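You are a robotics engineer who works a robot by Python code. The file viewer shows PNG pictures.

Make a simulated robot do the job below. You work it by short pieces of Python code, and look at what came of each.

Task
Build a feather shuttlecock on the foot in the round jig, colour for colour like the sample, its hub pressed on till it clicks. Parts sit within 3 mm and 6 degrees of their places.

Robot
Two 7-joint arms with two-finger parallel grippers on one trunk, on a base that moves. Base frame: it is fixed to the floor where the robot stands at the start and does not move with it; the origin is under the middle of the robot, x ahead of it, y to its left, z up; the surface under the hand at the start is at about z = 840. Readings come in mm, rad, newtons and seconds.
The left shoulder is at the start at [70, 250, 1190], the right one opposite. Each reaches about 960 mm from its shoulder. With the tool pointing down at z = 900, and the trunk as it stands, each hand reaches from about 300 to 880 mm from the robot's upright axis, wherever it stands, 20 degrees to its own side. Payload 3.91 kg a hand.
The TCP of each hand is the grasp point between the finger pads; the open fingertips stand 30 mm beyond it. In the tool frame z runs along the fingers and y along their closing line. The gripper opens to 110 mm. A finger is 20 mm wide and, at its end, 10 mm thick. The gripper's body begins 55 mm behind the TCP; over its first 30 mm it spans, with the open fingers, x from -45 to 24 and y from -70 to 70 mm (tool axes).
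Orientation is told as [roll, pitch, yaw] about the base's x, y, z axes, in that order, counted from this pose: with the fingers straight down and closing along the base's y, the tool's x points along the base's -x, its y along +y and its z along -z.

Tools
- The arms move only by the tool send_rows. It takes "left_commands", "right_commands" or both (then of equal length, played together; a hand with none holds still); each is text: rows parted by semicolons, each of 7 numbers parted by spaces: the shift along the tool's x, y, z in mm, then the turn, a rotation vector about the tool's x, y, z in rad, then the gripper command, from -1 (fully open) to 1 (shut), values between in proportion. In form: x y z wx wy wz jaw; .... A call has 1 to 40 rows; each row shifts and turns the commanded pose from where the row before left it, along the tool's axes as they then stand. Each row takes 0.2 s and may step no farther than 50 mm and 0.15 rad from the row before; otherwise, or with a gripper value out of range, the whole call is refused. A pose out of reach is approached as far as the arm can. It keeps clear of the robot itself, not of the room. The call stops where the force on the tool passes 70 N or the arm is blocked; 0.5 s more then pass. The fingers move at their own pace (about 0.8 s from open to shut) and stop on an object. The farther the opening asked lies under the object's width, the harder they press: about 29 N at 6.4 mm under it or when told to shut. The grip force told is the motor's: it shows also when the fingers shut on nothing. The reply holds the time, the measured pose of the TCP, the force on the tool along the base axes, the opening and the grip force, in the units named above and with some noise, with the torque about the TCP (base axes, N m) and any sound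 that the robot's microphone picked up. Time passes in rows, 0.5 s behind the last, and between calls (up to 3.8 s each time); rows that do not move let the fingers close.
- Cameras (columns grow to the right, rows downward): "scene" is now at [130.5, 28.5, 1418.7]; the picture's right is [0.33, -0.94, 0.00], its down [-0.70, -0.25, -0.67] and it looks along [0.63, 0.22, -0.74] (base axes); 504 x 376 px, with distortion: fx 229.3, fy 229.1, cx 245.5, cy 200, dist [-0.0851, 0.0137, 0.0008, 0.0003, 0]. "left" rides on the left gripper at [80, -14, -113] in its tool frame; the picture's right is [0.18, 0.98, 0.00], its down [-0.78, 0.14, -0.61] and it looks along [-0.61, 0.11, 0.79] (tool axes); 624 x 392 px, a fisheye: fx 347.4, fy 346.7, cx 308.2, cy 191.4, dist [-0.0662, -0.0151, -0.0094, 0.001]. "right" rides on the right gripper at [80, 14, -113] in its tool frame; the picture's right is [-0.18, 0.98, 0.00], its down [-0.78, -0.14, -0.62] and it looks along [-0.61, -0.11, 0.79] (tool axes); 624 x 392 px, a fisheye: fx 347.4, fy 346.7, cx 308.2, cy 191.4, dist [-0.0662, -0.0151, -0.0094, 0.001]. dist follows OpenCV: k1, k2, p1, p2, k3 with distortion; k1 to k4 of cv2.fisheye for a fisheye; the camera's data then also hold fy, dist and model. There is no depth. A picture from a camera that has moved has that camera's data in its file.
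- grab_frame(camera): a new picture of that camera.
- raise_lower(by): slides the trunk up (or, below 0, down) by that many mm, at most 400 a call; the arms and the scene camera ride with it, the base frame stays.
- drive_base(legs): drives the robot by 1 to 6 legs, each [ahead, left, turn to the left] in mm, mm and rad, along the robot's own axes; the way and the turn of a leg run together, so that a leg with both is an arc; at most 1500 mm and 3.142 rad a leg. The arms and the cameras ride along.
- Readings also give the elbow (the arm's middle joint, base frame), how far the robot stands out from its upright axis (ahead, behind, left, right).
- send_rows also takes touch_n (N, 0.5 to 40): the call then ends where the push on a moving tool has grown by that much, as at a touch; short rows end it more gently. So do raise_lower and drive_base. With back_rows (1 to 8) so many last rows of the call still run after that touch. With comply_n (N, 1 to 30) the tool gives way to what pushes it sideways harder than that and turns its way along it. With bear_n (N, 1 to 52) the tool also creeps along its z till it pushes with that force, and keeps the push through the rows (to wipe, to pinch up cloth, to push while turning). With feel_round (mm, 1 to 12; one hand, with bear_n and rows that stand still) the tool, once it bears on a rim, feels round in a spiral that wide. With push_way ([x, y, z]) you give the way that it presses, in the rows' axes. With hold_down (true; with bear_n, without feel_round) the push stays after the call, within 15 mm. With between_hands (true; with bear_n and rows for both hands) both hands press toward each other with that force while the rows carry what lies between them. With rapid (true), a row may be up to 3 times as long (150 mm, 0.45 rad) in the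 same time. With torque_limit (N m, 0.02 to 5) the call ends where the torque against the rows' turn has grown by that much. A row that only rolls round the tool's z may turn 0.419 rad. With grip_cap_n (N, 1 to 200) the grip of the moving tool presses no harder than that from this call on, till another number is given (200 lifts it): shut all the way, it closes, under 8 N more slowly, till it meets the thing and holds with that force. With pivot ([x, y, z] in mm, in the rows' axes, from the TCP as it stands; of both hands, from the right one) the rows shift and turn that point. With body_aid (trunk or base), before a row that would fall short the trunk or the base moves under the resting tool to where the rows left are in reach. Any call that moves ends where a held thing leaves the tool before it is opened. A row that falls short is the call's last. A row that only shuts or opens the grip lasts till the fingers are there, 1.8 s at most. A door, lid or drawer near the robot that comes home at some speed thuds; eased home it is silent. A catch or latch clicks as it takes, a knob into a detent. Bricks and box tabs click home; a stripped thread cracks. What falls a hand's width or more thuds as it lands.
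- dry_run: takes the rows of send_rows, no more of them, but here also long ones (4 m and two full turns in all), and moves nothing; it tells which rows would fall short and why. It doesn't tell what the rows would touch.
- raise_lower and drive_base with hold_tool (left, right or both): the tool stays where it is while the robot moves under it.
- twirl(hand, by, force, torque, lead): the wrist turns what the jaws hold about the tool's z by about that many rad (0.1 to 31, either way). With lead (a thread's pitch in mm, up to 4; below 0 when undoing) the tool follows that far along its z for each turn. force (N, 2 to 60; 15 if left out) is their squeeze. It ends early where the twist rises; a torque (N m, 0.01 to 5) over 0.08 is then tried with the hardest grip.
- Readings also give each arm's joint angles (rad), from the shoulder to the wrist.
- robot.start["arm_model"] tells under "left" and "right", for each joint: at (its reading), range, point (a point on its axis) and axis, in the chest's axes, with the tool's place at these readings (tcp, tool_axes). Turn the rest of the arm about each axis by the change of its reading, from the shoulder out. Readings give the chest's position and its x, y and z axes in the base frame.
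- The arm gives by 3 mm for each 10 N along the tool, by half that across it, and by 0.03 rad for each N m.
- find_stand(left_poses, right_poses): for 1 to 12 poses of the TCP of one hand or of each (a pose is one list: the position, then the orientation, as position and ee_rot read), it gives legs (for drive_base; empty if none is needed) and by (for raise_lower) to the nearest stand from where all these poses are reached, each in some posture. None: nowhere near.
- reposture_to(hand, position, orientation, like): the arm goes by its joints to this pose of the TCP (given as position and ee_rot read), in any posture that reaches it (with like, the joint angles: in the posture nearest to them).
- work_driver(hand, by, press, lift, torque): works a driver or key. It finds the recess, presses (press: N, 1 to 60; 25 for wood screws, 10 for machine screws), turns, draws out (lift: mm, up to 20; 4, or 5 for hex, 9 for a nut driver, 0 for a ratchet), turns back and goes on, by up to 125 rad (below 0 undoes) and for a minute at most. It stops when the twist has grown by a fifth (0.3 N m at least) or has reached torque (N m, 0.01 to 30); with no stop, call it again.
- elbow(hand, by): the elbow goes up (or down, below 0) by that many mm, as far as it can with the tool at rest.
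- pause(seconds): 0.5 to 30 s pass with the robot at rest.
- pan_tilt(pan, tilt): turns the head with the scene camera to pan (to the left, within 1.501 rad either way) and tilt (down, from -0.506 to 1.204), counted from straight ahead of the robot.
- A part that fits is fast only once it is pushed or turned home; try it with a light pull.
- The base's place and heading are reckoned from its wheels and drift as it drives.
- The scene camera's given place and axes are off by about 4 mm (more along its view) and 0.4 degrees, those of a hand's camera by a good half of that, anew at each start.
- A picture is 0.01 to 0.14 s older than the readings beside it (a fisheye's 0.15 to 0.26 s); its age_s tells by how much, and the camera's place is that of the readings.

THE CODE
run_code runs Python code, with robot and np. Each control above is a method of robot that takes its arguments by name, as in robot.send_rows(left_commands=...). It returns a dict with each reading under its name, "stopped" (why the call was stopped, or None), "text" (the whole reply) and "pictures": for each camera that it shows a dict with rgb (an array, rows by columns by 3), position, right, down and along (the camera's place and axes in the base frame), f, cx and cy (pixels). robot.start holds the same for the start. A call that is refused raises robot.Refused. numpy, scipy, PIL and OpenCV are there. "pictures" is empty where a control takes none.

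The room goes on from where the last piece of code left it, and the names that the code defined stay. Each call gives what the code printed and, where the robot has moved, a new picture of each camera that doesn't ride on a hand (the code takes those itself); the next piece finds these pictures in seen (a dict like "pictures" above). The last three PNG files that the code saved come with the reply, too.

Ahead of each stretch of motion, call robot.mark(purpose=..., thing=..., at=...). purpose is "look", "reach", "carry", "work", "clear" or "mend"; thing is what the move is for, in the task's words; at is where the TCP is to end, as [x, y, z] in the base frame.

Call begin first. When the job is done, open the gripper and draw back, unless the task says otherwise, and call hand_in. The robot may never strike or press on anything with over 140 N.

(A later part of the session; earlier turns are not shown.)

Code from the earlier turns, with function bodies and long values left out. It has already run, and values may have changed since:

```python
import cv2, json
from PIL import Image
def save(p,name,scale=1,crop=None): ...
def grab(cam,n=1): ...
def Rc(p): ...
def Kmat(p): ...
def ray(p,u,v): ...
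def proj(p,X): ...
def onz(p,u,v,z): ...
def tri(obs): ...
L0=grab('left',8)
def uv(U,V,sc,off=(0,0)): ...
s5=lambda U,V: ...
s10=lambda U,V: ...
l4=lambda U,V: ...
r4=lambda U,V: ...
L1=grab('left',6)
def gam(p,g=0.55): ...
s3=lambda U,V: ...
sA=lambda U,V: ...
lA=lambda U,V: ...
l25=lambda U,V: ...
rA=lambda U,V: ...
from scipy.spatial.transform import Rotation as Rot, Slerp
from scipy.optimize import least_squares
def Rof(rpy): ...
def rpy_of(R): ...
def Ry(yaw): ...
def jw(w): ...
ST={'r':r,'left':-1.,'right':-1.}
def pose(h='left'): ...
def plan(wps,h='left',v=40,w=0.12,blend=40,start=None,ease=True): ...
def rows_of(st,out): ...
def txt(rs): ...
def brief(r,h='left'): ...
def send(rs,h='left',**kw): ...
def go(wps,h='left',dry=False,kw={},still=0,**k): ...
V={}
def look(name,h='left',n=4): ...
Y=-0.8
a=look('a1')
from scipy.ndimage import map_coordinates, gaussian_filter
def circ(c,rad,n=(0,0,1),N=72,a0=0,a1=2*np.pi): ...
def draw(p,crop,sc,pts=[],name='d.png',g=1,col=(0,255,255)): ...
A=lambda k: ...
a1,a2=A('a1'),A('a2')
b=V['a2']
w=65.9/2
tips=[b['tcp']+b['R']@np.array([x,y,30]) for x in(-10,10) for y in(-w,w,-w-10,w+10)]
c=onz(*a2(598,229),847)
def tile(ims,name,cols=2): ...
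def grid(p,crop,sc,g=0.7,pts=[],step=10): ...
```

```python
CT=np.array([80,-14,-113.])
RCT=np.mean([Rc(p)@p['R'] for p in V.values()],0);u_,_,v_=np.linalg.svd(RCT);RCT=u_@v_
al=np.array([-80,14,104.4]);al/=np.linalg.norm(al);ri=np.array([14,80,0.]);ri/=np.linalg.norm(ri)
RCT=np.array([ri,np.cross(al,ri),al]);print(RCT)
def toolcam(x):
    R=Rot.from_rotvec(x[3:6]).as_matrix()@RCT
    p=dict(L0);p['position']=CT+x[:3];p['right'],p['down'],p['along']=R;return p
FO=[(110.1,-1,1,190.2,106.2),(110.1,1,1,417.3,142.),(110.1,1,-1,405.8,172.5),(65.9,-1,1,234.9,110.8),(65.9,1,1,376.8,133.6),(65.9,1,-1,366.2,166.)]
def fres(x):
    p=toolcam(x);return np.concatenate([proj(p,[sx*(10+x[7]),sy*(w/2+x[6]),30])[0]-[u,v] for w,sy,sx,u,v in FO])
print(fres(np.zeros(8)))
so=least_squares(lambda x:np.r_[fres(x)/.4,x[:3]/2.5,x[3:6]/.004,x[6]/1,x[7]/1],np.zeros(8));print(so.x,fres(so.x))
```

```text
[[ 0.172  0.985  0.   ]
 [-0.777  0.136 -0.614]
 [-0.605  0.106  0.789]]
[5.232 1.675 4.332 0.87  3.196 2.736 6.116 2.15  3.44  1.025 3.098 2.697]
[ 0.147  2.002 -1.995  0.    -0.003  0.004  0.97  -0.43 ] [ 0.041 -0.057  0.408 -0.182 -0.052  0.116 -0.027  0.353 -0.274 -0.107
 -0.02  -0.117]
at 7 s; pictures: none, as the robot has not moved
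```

```python
def nominal():
    Rm=Rot.from_matrix([Rc(p)@p['R'] for p in V.values() if p['hand']=='left']).mean().as_matrix()
    cm=np.mean([p['R'].T@(p['position']-p['tcp']) for p in V.values() if p['hand']=='left'],0)
    return Rm,cm
RCT=nominal()[0]
so=least_squares(lambda x:np.r_[fres(x)/.4,x[:3]/2.5,x[3:6]/.004,x[6]/1,x[7]/1],np.zeros(8));print(so.x,fres(so.x))
HE=so.x[:6].copy()
def toolpose(p):
    Rt=Rc(p).T@RCT; return p['position']-Rt@CT,Rt
def cor(p,he=None):
    he=HE if he is None else he
    t,Rt=toolpose(p);q=dict(p);q['position']=t+Rt@(CT+he[:3]);q['right'],q['down'],q['along']=Rot.from_rotvec(he[3:6]).as_matrix()@RCT@Rt.T
    q['tcp'],q['R']=t,Rt;return q
def edges(p,X,cen,rng=4,feat=None,sign=0):
    """subpixel edge points near projected contour X along outward normals"""
    uvs=proj(p,X);c=proj(p,cen)[0];im=p['rgb'].astype(float)
    im=im if feat is None else feat(im)[...,None]
    out=[];t=np.arange(-rng,rng+.01,.1)
    for i,q in enumerate(uvs):
        n=q-c;n/=np.linalg.norm(n);P=q+np.outer(t,n)
        if P.min()<1 or P[:,0].max()>im.shape[1]-2 or P[:,1].max()>im.shape[0]-2: continue
        pr=np.stack([map_coordinates(im[...,k],[P[:,1],P[:,0]],order=1) for k in range(im.shape[2])],1)
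        g=gaussian_filter(pr,(6,0),order=(1,0),mode='nearest')*10
        m=np.linalg.norm(g,axis=1) if sign==0 else sign*g[:,0]
        k=m.argmax()
        if 0<k<len(t)-1 and m[k]>6: out.append(P[k])
    return np.array(out)
def fitcirc(p,c,rad,feat=None,sign=0,rng=4,a0=0,a1=2*np.pi,fixr=False,it=2,n=(0,0,1)):
    c=np.array(c,float);n=np.array(n,float)
    for _ in range(it):
        E=edges(p,circ(c,rad,n,N=90,a0=a0,a1=a1),c,rng,feat,sign);D=np.array([ray(p,*e) for e in E])
        W=p['position']+D*(((c-p['position'])@n)/(D@n))[:,None]
        e1=np.array([1.,0,0])-n*n[0];e1/=np.linalg.norm(e1);e2=np.cross(n,e1);W2=np.c_[(W-c)@e1,(W-c)@e2]
        s=least_squares(lambda x:np.linalg.norm(W2-x[:2],axis=1)-(rad if fixr else x[2]),[0,0,rad],loss='cauchy',f_scale=.2)
        c=c+s.x[0]*e1+s.x[1]*e2;rad=rad if fixr else s.x[2];rng=max(2,rng/2)
    return c,rad,float(np.median(np.abs(s.fun))),len(E)
fr=lambda im:im[...,0]-im[...,1]
for z in(845,848,851):
  for k in('a1','a2'):
    p=cor(V[k]);c0=onz(p,*uv(*{'a1':(541,125),'a2':(598,229)}[k],2),z)
    print(z,k,fitcirc(p,c0,22.6,fr,-1),fitcirc(p,c0,5.5,fr,1,3))
print(toolpose(V['a2'])[0],rpy_of(toolpose(V['a2'])[1]),pose())
```

```text
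[ 0.154  1.631 -1.893  0.    -0.001  0.     0.97  -0.455] [ 0.022 -0.174  0.389 -0.064 -0.102  0.119  0.007  0.289 -0.241 -0.022
 -0.031 -0.142]
845 a1 (array([481.796, 119.969, 845.   ]), np.float64(23.39487808520538), 0.09985413258451281, 90) (array([481.956, 120.284, 845.   ]), np.float64(5.605297072318579), 0.1950643159437857, 90)
845 a2 (array([483.196, 118.761, 845.   ]), np.float64(23.512195126282947), 0.0644771043677217, 90) (array([483.259, 119.227, 845.   ]), np.float64(5.875370411501565), 0.19086054128024177, 90)
848 a1 (array([481.283, 120.751, 848.   ]), np.float64(23.155588125140383), 0.10064749941959938, 90) (array([481.436, 121.064, 848.   ]), np.float64(5.545095404956566), 0.18819181003551932, 90)
848 a2 (array([482.078, 119.659, 848.   ]), np.float64(23.139432972617993), 0.06318581372279297, 90) (array([482.133, 120.121, 848.   ]), np.float64(5.782881332004395), 0.18205053260518467, 90)
851 a1 (array([480.773, 121.537, 851.   ]), np.float64(22.935583529524312), 0.10173223515295504, 90) (array([480.9  , 121.859, 851.   ]), np.float64(5.467084267443222), 0.21991125908582454, 90)
851 a2 (array([480.958, 120.559, 851.   ]), np.float64(22.769620838004776), 0.06177167175717102, 90) (array([481.01 , 121.011, 851.   ]), np.float64(5.693151930878777), 0.18656061262675516, 90)
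[478.03  127.067 920.173] [ 0.003 -0.005 -0.793] (array([480.4, 127.5, 920.2]), array([[-0.703,  0.711,  0.006],
       [ 0.711,  0.703, -0.002],
       [-0.006,  0.003, -1.   ]]))
at 7 s; pictures: none, as the robot has not moved
```

```python
print(L1['position'],V['L1']['position'],robot.grab_frame(camera='left')['pictures']['left']['position'],V['a2']['position'])
def rpose(h='left'):
    r=ST['r']; return np.array(r[h+'_position'],float),Rof(r[h+'_ee_rot'])
def pose(h='left'):
    if h!='left': return rpose(h)
    return toolpose(robot.grab_frame(camera='left')['pictures']['left'])
def look(name,h='left',n=4):
    p=grab(h,n); p['tcp'],p['R']=rpose(h); p['hand']=h; V[name]=p; return cor(p) if h=='left' else p
def show():
    t,R=pose();print('settled',t,rpy_of(R))
go([([482,119.7,895],Ry(Y),None),([482,119.7,876],Ry(Y),None)],v=20,blend=10)
show()
a=look('a3')
for z in(846,848,850): print(z,fitcirc(a,[482,119.7,z],23,fr,-1,rng=6))
save(a,'a.png',2)
```

```text
[ 588.   371.5 1298.9] [ 588.   371.5 1298.9] [ 411.3  174.5 1032.7] [ 411.3  174.5 1032.7]
t 7.8 pos [482.3, 120.4, 877.6] rot [-0.001, 0.0, -0.802] F [-0.2, -0.7, 0.1] M [-0.03, -0.03, -0.04] w 65.9 gf 0.1 
  elbow [475.9, 486.3, 1102.8] q [1.213, 0.962, -1.593, 2.358, 1.197, -1.492, 0.812] stopped None
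  >> left joints allow a turn about the tool's z of: [3.84, -2.269]
settled [481.491 118.662 877.803] [-0.002 -0.    -0.803]
846 (array([481.384, 120.694, 846.   ]), np.float64(22.68287395982263), 0.05418547578851651, 90)
848 (array([480.51 , 121.337, 848.   ]), np.float64(22.37510410666338), 0.0541251597371506, 90)
850 (array([479.629, 121.985, 850.   ]), np.float64(22.065282685581625), 0.062339400166939285, 90)
at 8 s; pictures: scene, a.png
```

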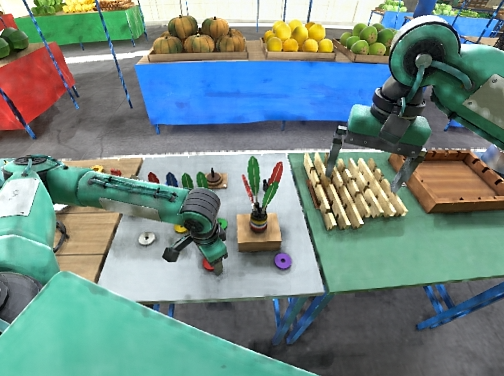

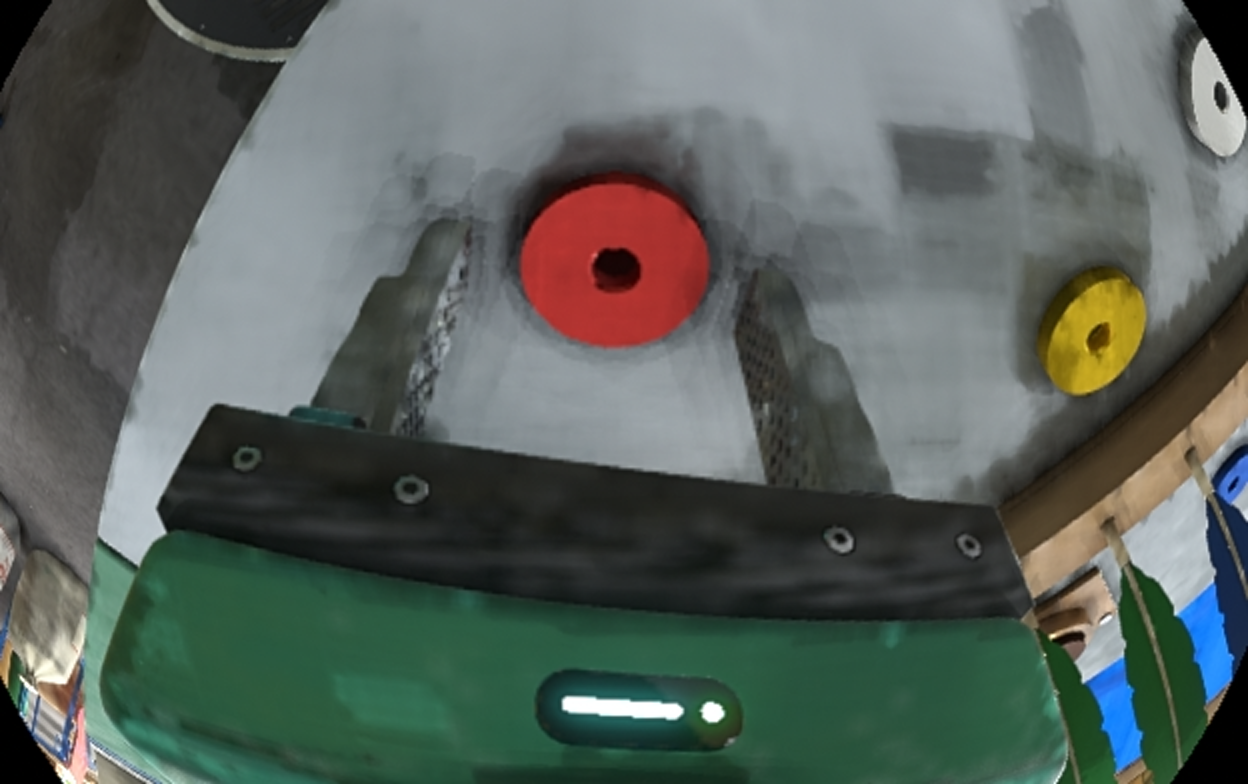

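```python
for i in range(3):
    q=robot.grab_frame(camera='left');p=q['pictures']['left'];print(p['position'],p['age_s'],q['text'])
    print(fitcirc(cor(p),[482,119.7,846],23,fr,-1,rng=6))
a=look('a3');draw(a,(190,60,430,230),6,[circ([481.4,120.7,846],22.68),circ([481.4,120.7,846],5.6),circ([481.4,120.7,840],22.68)],g=.6);
```

```text
[416.  166.7 990.8] 0.244 taken
(array([481.383, 120.7  , 846.   ]), np.float64(22.68434753147447), 0.06188824165843165, 90)
[416.  166.7 990.8] 0.244 taken
(array([481.38 , 120.702, 846.   ]), np.float64(22.685270982813257), 0.0626385444459796, 90)
[416.  166.7 990.8] 0.244 taken
(array([481.379, 120.704, 846.   ]), np.float64(22.686701064638076), 0.05932581199631315, 90)
at 8 s; pictures: d.png
```

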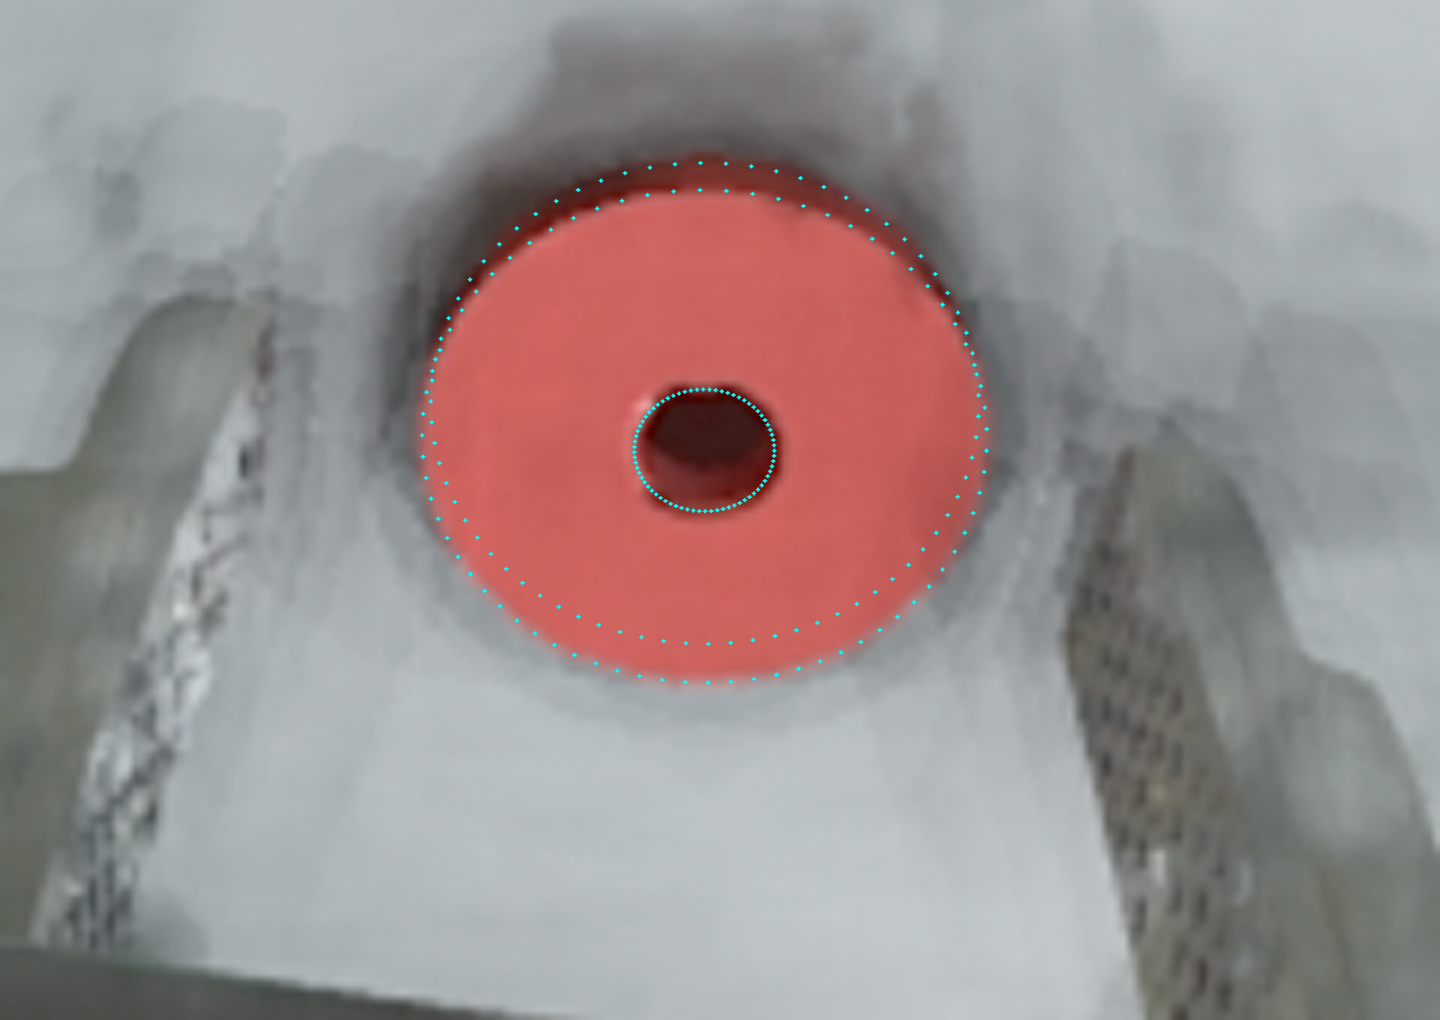

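```python
def wait(s=0.5,h='left'):
    r=robot.pause(seconds=s);ST['r']=r;brief(r,h);return r
wait();show()
a=look('a3')
for z in(846,848,850): print(z,fitcirc(a,[482,119.7,z],23,fr,-1,rng=6))
```

```text
t 8.3 pos [482.1, 120.5, 877.8] rot [-0.001, 0.0, -0.802] F [0.8, 0.6, -0.1] M [-0.01, 0.02, -0.03] w 65.9 gf 0.0 
  elbow [475.9, 486.3, 1102.8] q [1.213, 0.962, -1.593, 2.36, 1.199, -1.494, 0.813] stopped None
settled [481.323 118.672 878.018] [-0.002 -0.001 -0.803]
846 (array([483.212, 119.164, 846.   ]), np.float64(23.3782391547666), 0.048829095078327, 90)
848 (array([482.308, 119.825, 848.   ]), np.float64(23.062271214605133), 0.05013832895694037, 90)
850 (array([481.408, 120.491, 850.   ]), np.float64(22.741845820852106), 0.04706413004231891, 90)
at 8 s; pictures: scene
```

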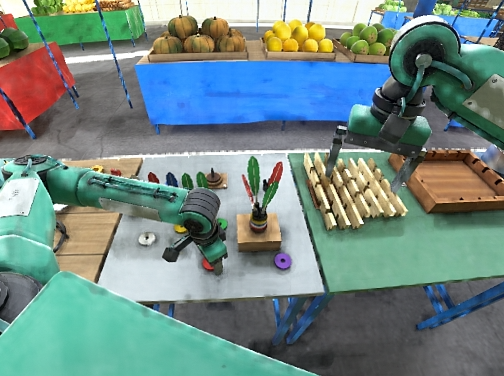

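```python
def steps(d,n,R=None,j=None,h='left'):
    R=pose(h)[1] if R is None else R
    return [[*(R.T@np.array(d,float)/n),0,0,0,ST[h] if j is None else j] for _ in range(n)]
t,R=pose()
rs=steps([482.2-t[0],119.9-t[1],-4],2,R)+steps([0,0,-7],9,R)+steps([0,0,1.2],1,R)
r=send(rs,touch_n=2.5,back_rows=1);show()
```

```text
t 11.0 pos [483.9, 120.4, 870.6] rot [-0.003, 0.0, -0.8] F [-0.9, 0.3, 1.0] M [-0.03, 0.0, 0.01] w 65.9 gf 0.1 
  elbow [474.7, 487.8, 1100.7] q [1.201, 0.962, -1.599, 2.346, 1.183, -1.484, 0.803] stopped None
  >> left joints allow a turn about the tool's z of: [3.84, -2.269]
  >> a touch in row 10; it went on from row 12
settled [482.449 120.332 870.365] [-0.001 -0.001 -0.803]
at 11 s; pictures: scene
```

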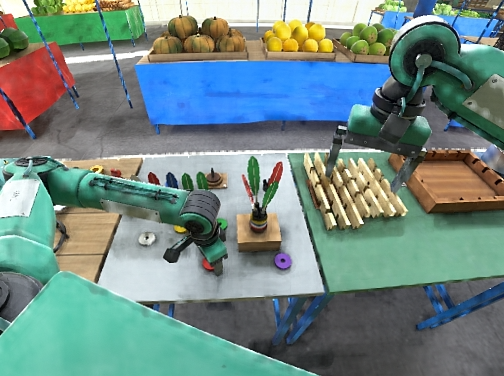

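```python
r=send([[0,0,-0.4,0,0,0,jw(50)],[0,0,0,0,0,0,jw(36)],[0,0,0,0,0,0,jw(36)]]);show()
a=look('a4')
for z in(846,848): print(z,fitcirc(a,[482,119.7,z],23,fr,-1,rng=6))
draw(a,(190,60,430,230),6,[],g=.7);
```

```text
t 12.2 pos [484.1, 120.5, 872.2] rot [-0.005, 0.0, -0.8] F [-0.3, -0.2, -0.2] M [0.04, -0.02, 0.0] w 44.8 gf 25.4 
  elbow [476.7, 491.4, 1104.7] q [1.203, 0.965, -1.597, 2.347, 1.189, -1.484, 0.801] stopped None
  >> left joints allow a turn about the tool's z of: [3.84, -2.269]
settled [483.328 119.679 872.445] [-0.005 -0.001 -0.802]
846 (array([484.731, 118.483, 846.   ]), np.float64(23.56705203132043), 0.1368358150925424, 81)
848 (array([483.804, 119.19 , 848.   ]), np.float64(23.23112803728348), 0.14053415487758159, 80)
at 12 s; pictures: scene, d.png
```

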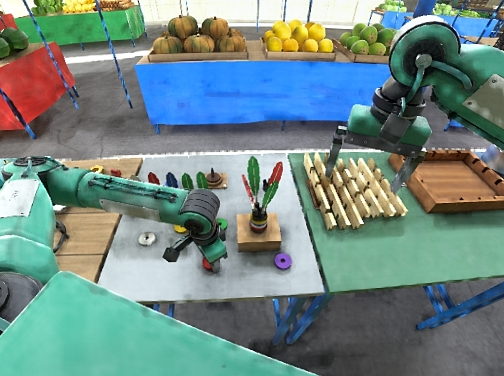

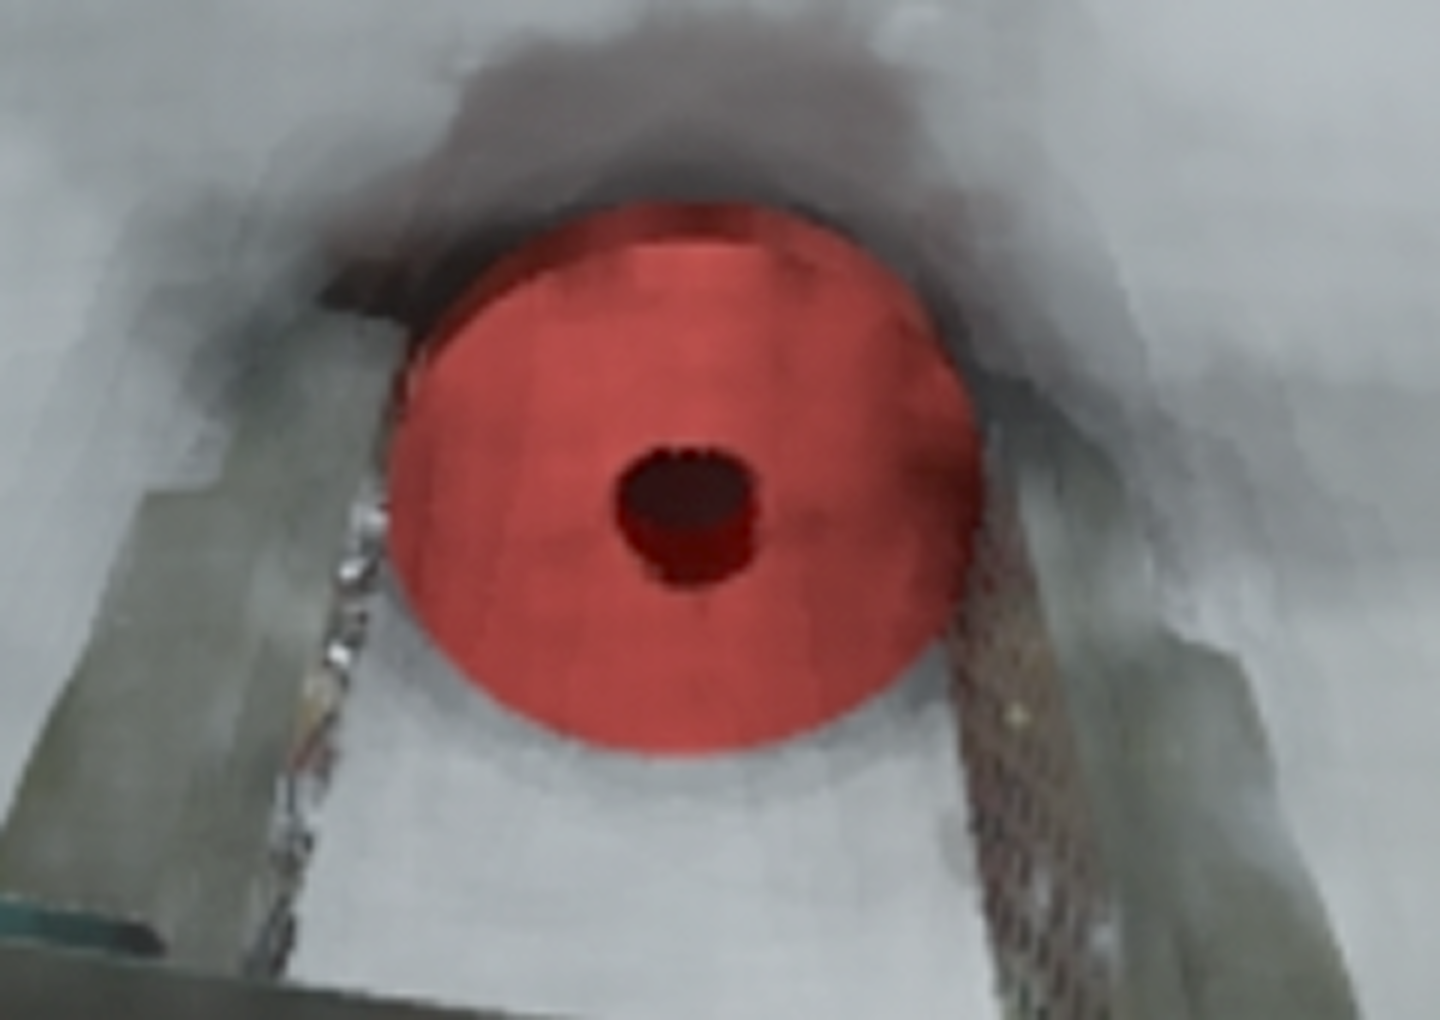

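```python
robot.mark(purpose='carry',thing='red washer',at=[812,202,886])
go([([485,125,930],Ry(Y),None),([520,170,1050],Ry(Y),None),([620,195,1068],Ry(Y),None),([735,202,1068],Ry(Y),None)],still=2);show()
a=look('b1')
go([([795,202,1060],Ry(Y),None),([812,202,1010],Ry(Y),None)],still=2,blend=25);show()
b=look('b2')
save(a,'a.png',2);save(b,'b.png',2)
```

```text
t 15.1 pos [735.2, 201.3, 1067.5] rot [-0.001, 0.005, -0.801] F [0.0, -0.3, -0.3] M [0.0, 0.0, 0.01] w 44.8 gf 25.3 
  elbow [498.3, 481.1, 1189.4] q [1.545, 0.939, -1.354, 1.662, 1.571, -1.772, 0.12] stopped None
  >> left joints allow a turn about the tool's z of: [2.967, -2.793]
settled [ 736.111  203.026 1068.577] [ 0.     0.005 -0.802]
t 16.6 pos [811.4, 202.5, 1008.5] rot [0.003, 0.006, -0.8] F [0.4, 0.8, -0.8] M [0.03, -0.01, 0.0] w 44.8 gf 25.1 
  elbow [522.3, 436.7, 1170.3] q [1.482, 0.817, -1.4, 1.379, 1.484, -1.662, -0.047] stopped None
  >> left joints allow a turn about the tool's z of: [2.793, -2.967]
settled [ 811.19   202.331 1009.444] [ 0.005  0.003 -0.799]
at 17 s; pictures: scene, a.png, b.png
```

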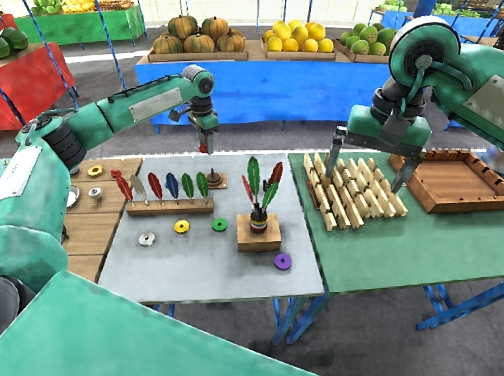

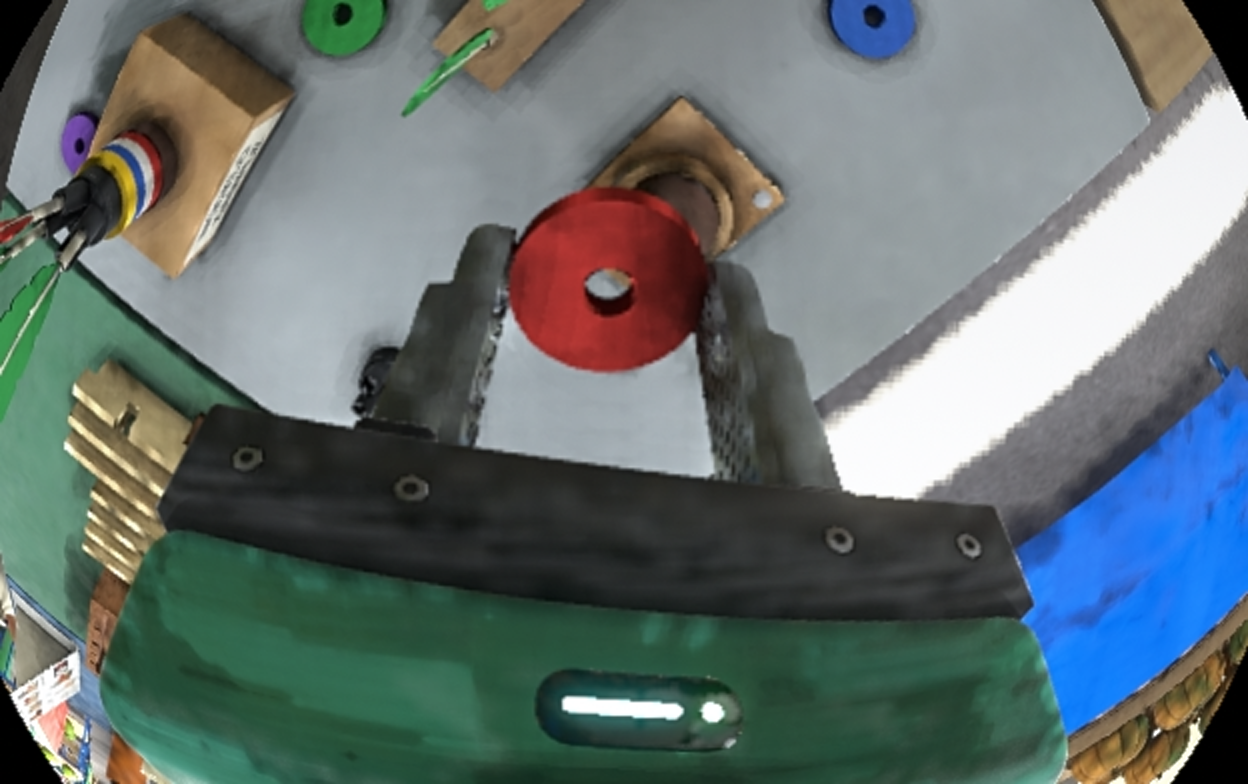

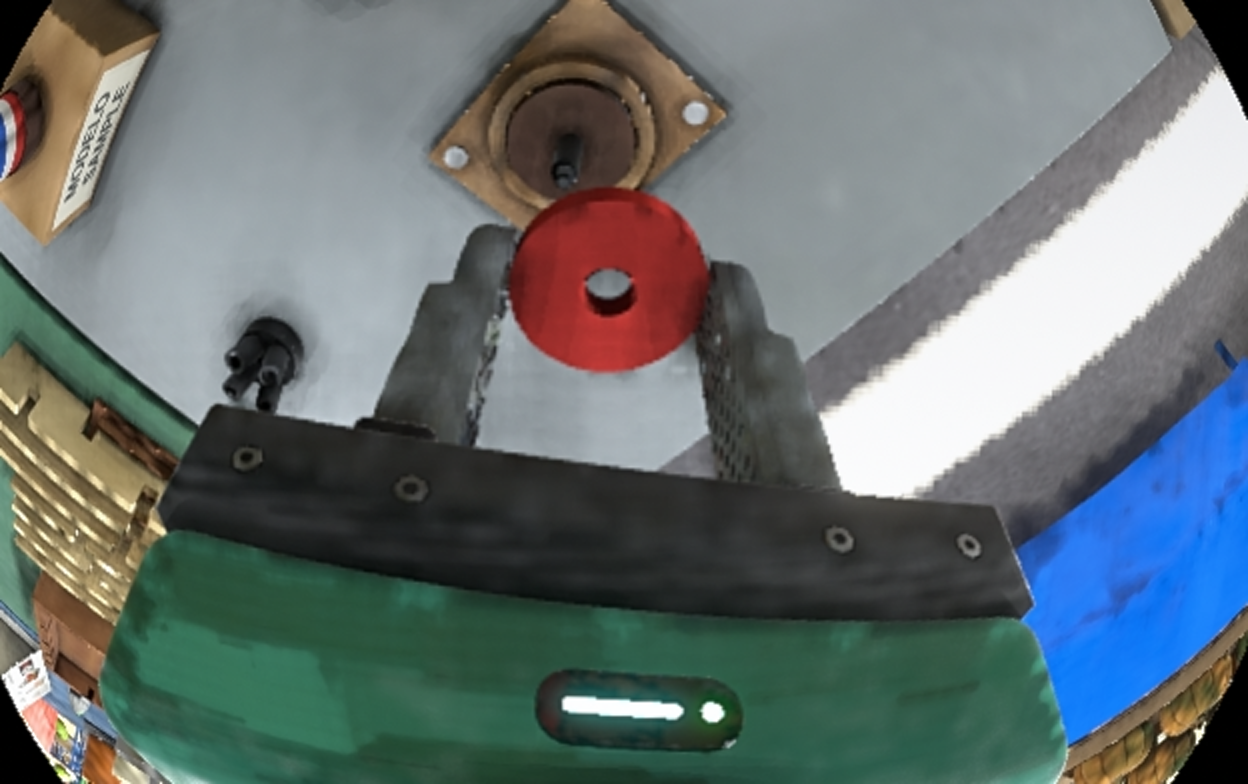

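```python
B1,B2=cor(V['b1']),cor(V['b2']);L1c=cor(V['L1']);A1,A2,A3=cor(V['a1']),cor(V['a2']),cor(V['a3'])
print('bolt far',tri([(B1,*uv(762,199,2)),(B2,*uv(695,113,2)),(L1c,*uv(551,330,2.5))]))
print('bolt near',tri([(B2,*uv(456,157,2)),(L1c,*uv(401,277,2.5))]))
print('corner',tri([(B1,*uv(786,200,2)),(B2,*uv(729,116,2)),(L1c,*uv(571,340,2.5))]))
for p in (B1,B2):
    c,rad,e,n=fitcirc(p,p['tcp']+p['R']@[0,0,24.4],23,fr,-1,rng=4,n=p['R'][:,2]);print(p['R'].T@(c-p['tcp']),rad,e)
    c,rad,e,n=fitcirc(p,c,5.7,fr,1,rng=3,n=p['R'][:,2]);print(p['R'].T@(c-p['tcp']),rad,e)
tile([grid(B2,(235,15,340,110),9,.55),grid(B2,(100,145,170,215),12,.5)],'a.png')
```

```text
bolt far (array([828.283, 234.241, 842.291]), [1.9, 0.1, 1.9])
bolt near (array([784.999, 136.746, 833.824]), [0.3, 0.3])
corner (array([837.979, 245.243, 838.867]), [1.6, 0.5, 2.1])
[-0.621  0.025 24.4  ] 23.12871506542004 0.08660377505342964
[-0.533  0.648 24.4  ] 6.32228712672137 0.21750256808515056
[-0.588  0.149 24.4  ] 23.208534848870023 0.13534019902478178
[-0.538  0.62  24.4  ] 6.337363047589405 0.178137027756069
at 17 s; pictures: a.png
```

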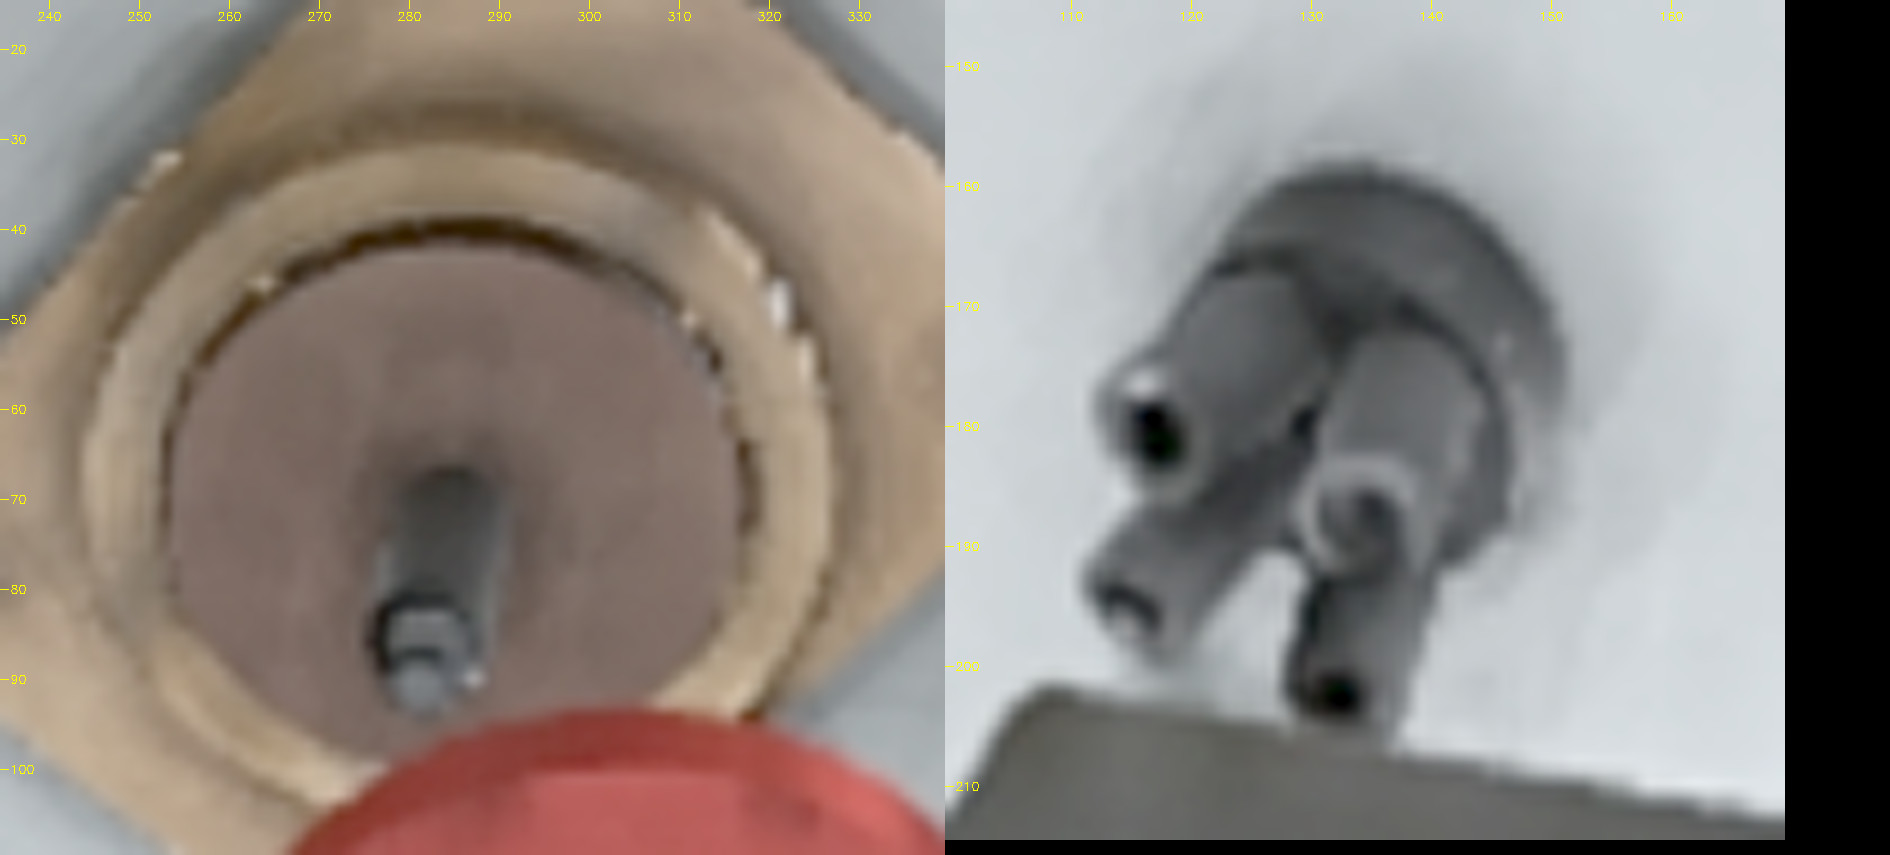

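```python
LM=dict(boltF=[825,236,848],boltN=[780,143,848],cornF=[835,247,846],cornN=[772,135,846],cornL=[753,230,846],
 blkA=[524,57,890],blkB=[614,76,890],blkC=[640,-41,890],rackA=[655,152,870],rackB=[689,160,870],f6=[671,178,870],f5=[662,224,870],f4=[653,271,870],f3=[643,317,870])
def sheet(names,views,name,half=14,sc=7,g=.6,P=None):
    ims=[]
    for n in names:
        for k in views:
            p=(P or (lambda k:cor(V[k])))(k);c=(np.array(LM[n])-p['position'])@Rc(p).T
            u,v=proj(p,LM[n])[0]
            if c[2]<=0 or not(3<u<620 and 0<v<250): continue
            x0=int(np.clip(round(u)-half,0,624-2*half));y0=int(np.clip(round(v)-half,0,392-2*half))
            im=grid(p,(x0,y0,x0+2*half,y0+2*half),sc,g,[[LM[n]]],step=5);cv2.putText(im,n+' '+k,(40,2*half*sc-6),0,.5,(255,0,255),1);ims.append(im)
    tile(ims,name,cols=5)
sheet(['boltF','boltN','cornF','cornN','cornL','blkB','blkC'],['L1','a1','b1','b2'],'a.png',half=14,sc=11)
sheet(['blkA','rackA','rackB','f6','f5','f4','f3'],['L1','a1','a2','a3','b1'],'b.png',half=14,sc=11)
```

```text
at 17 s; pictures: a.png, b.png
```

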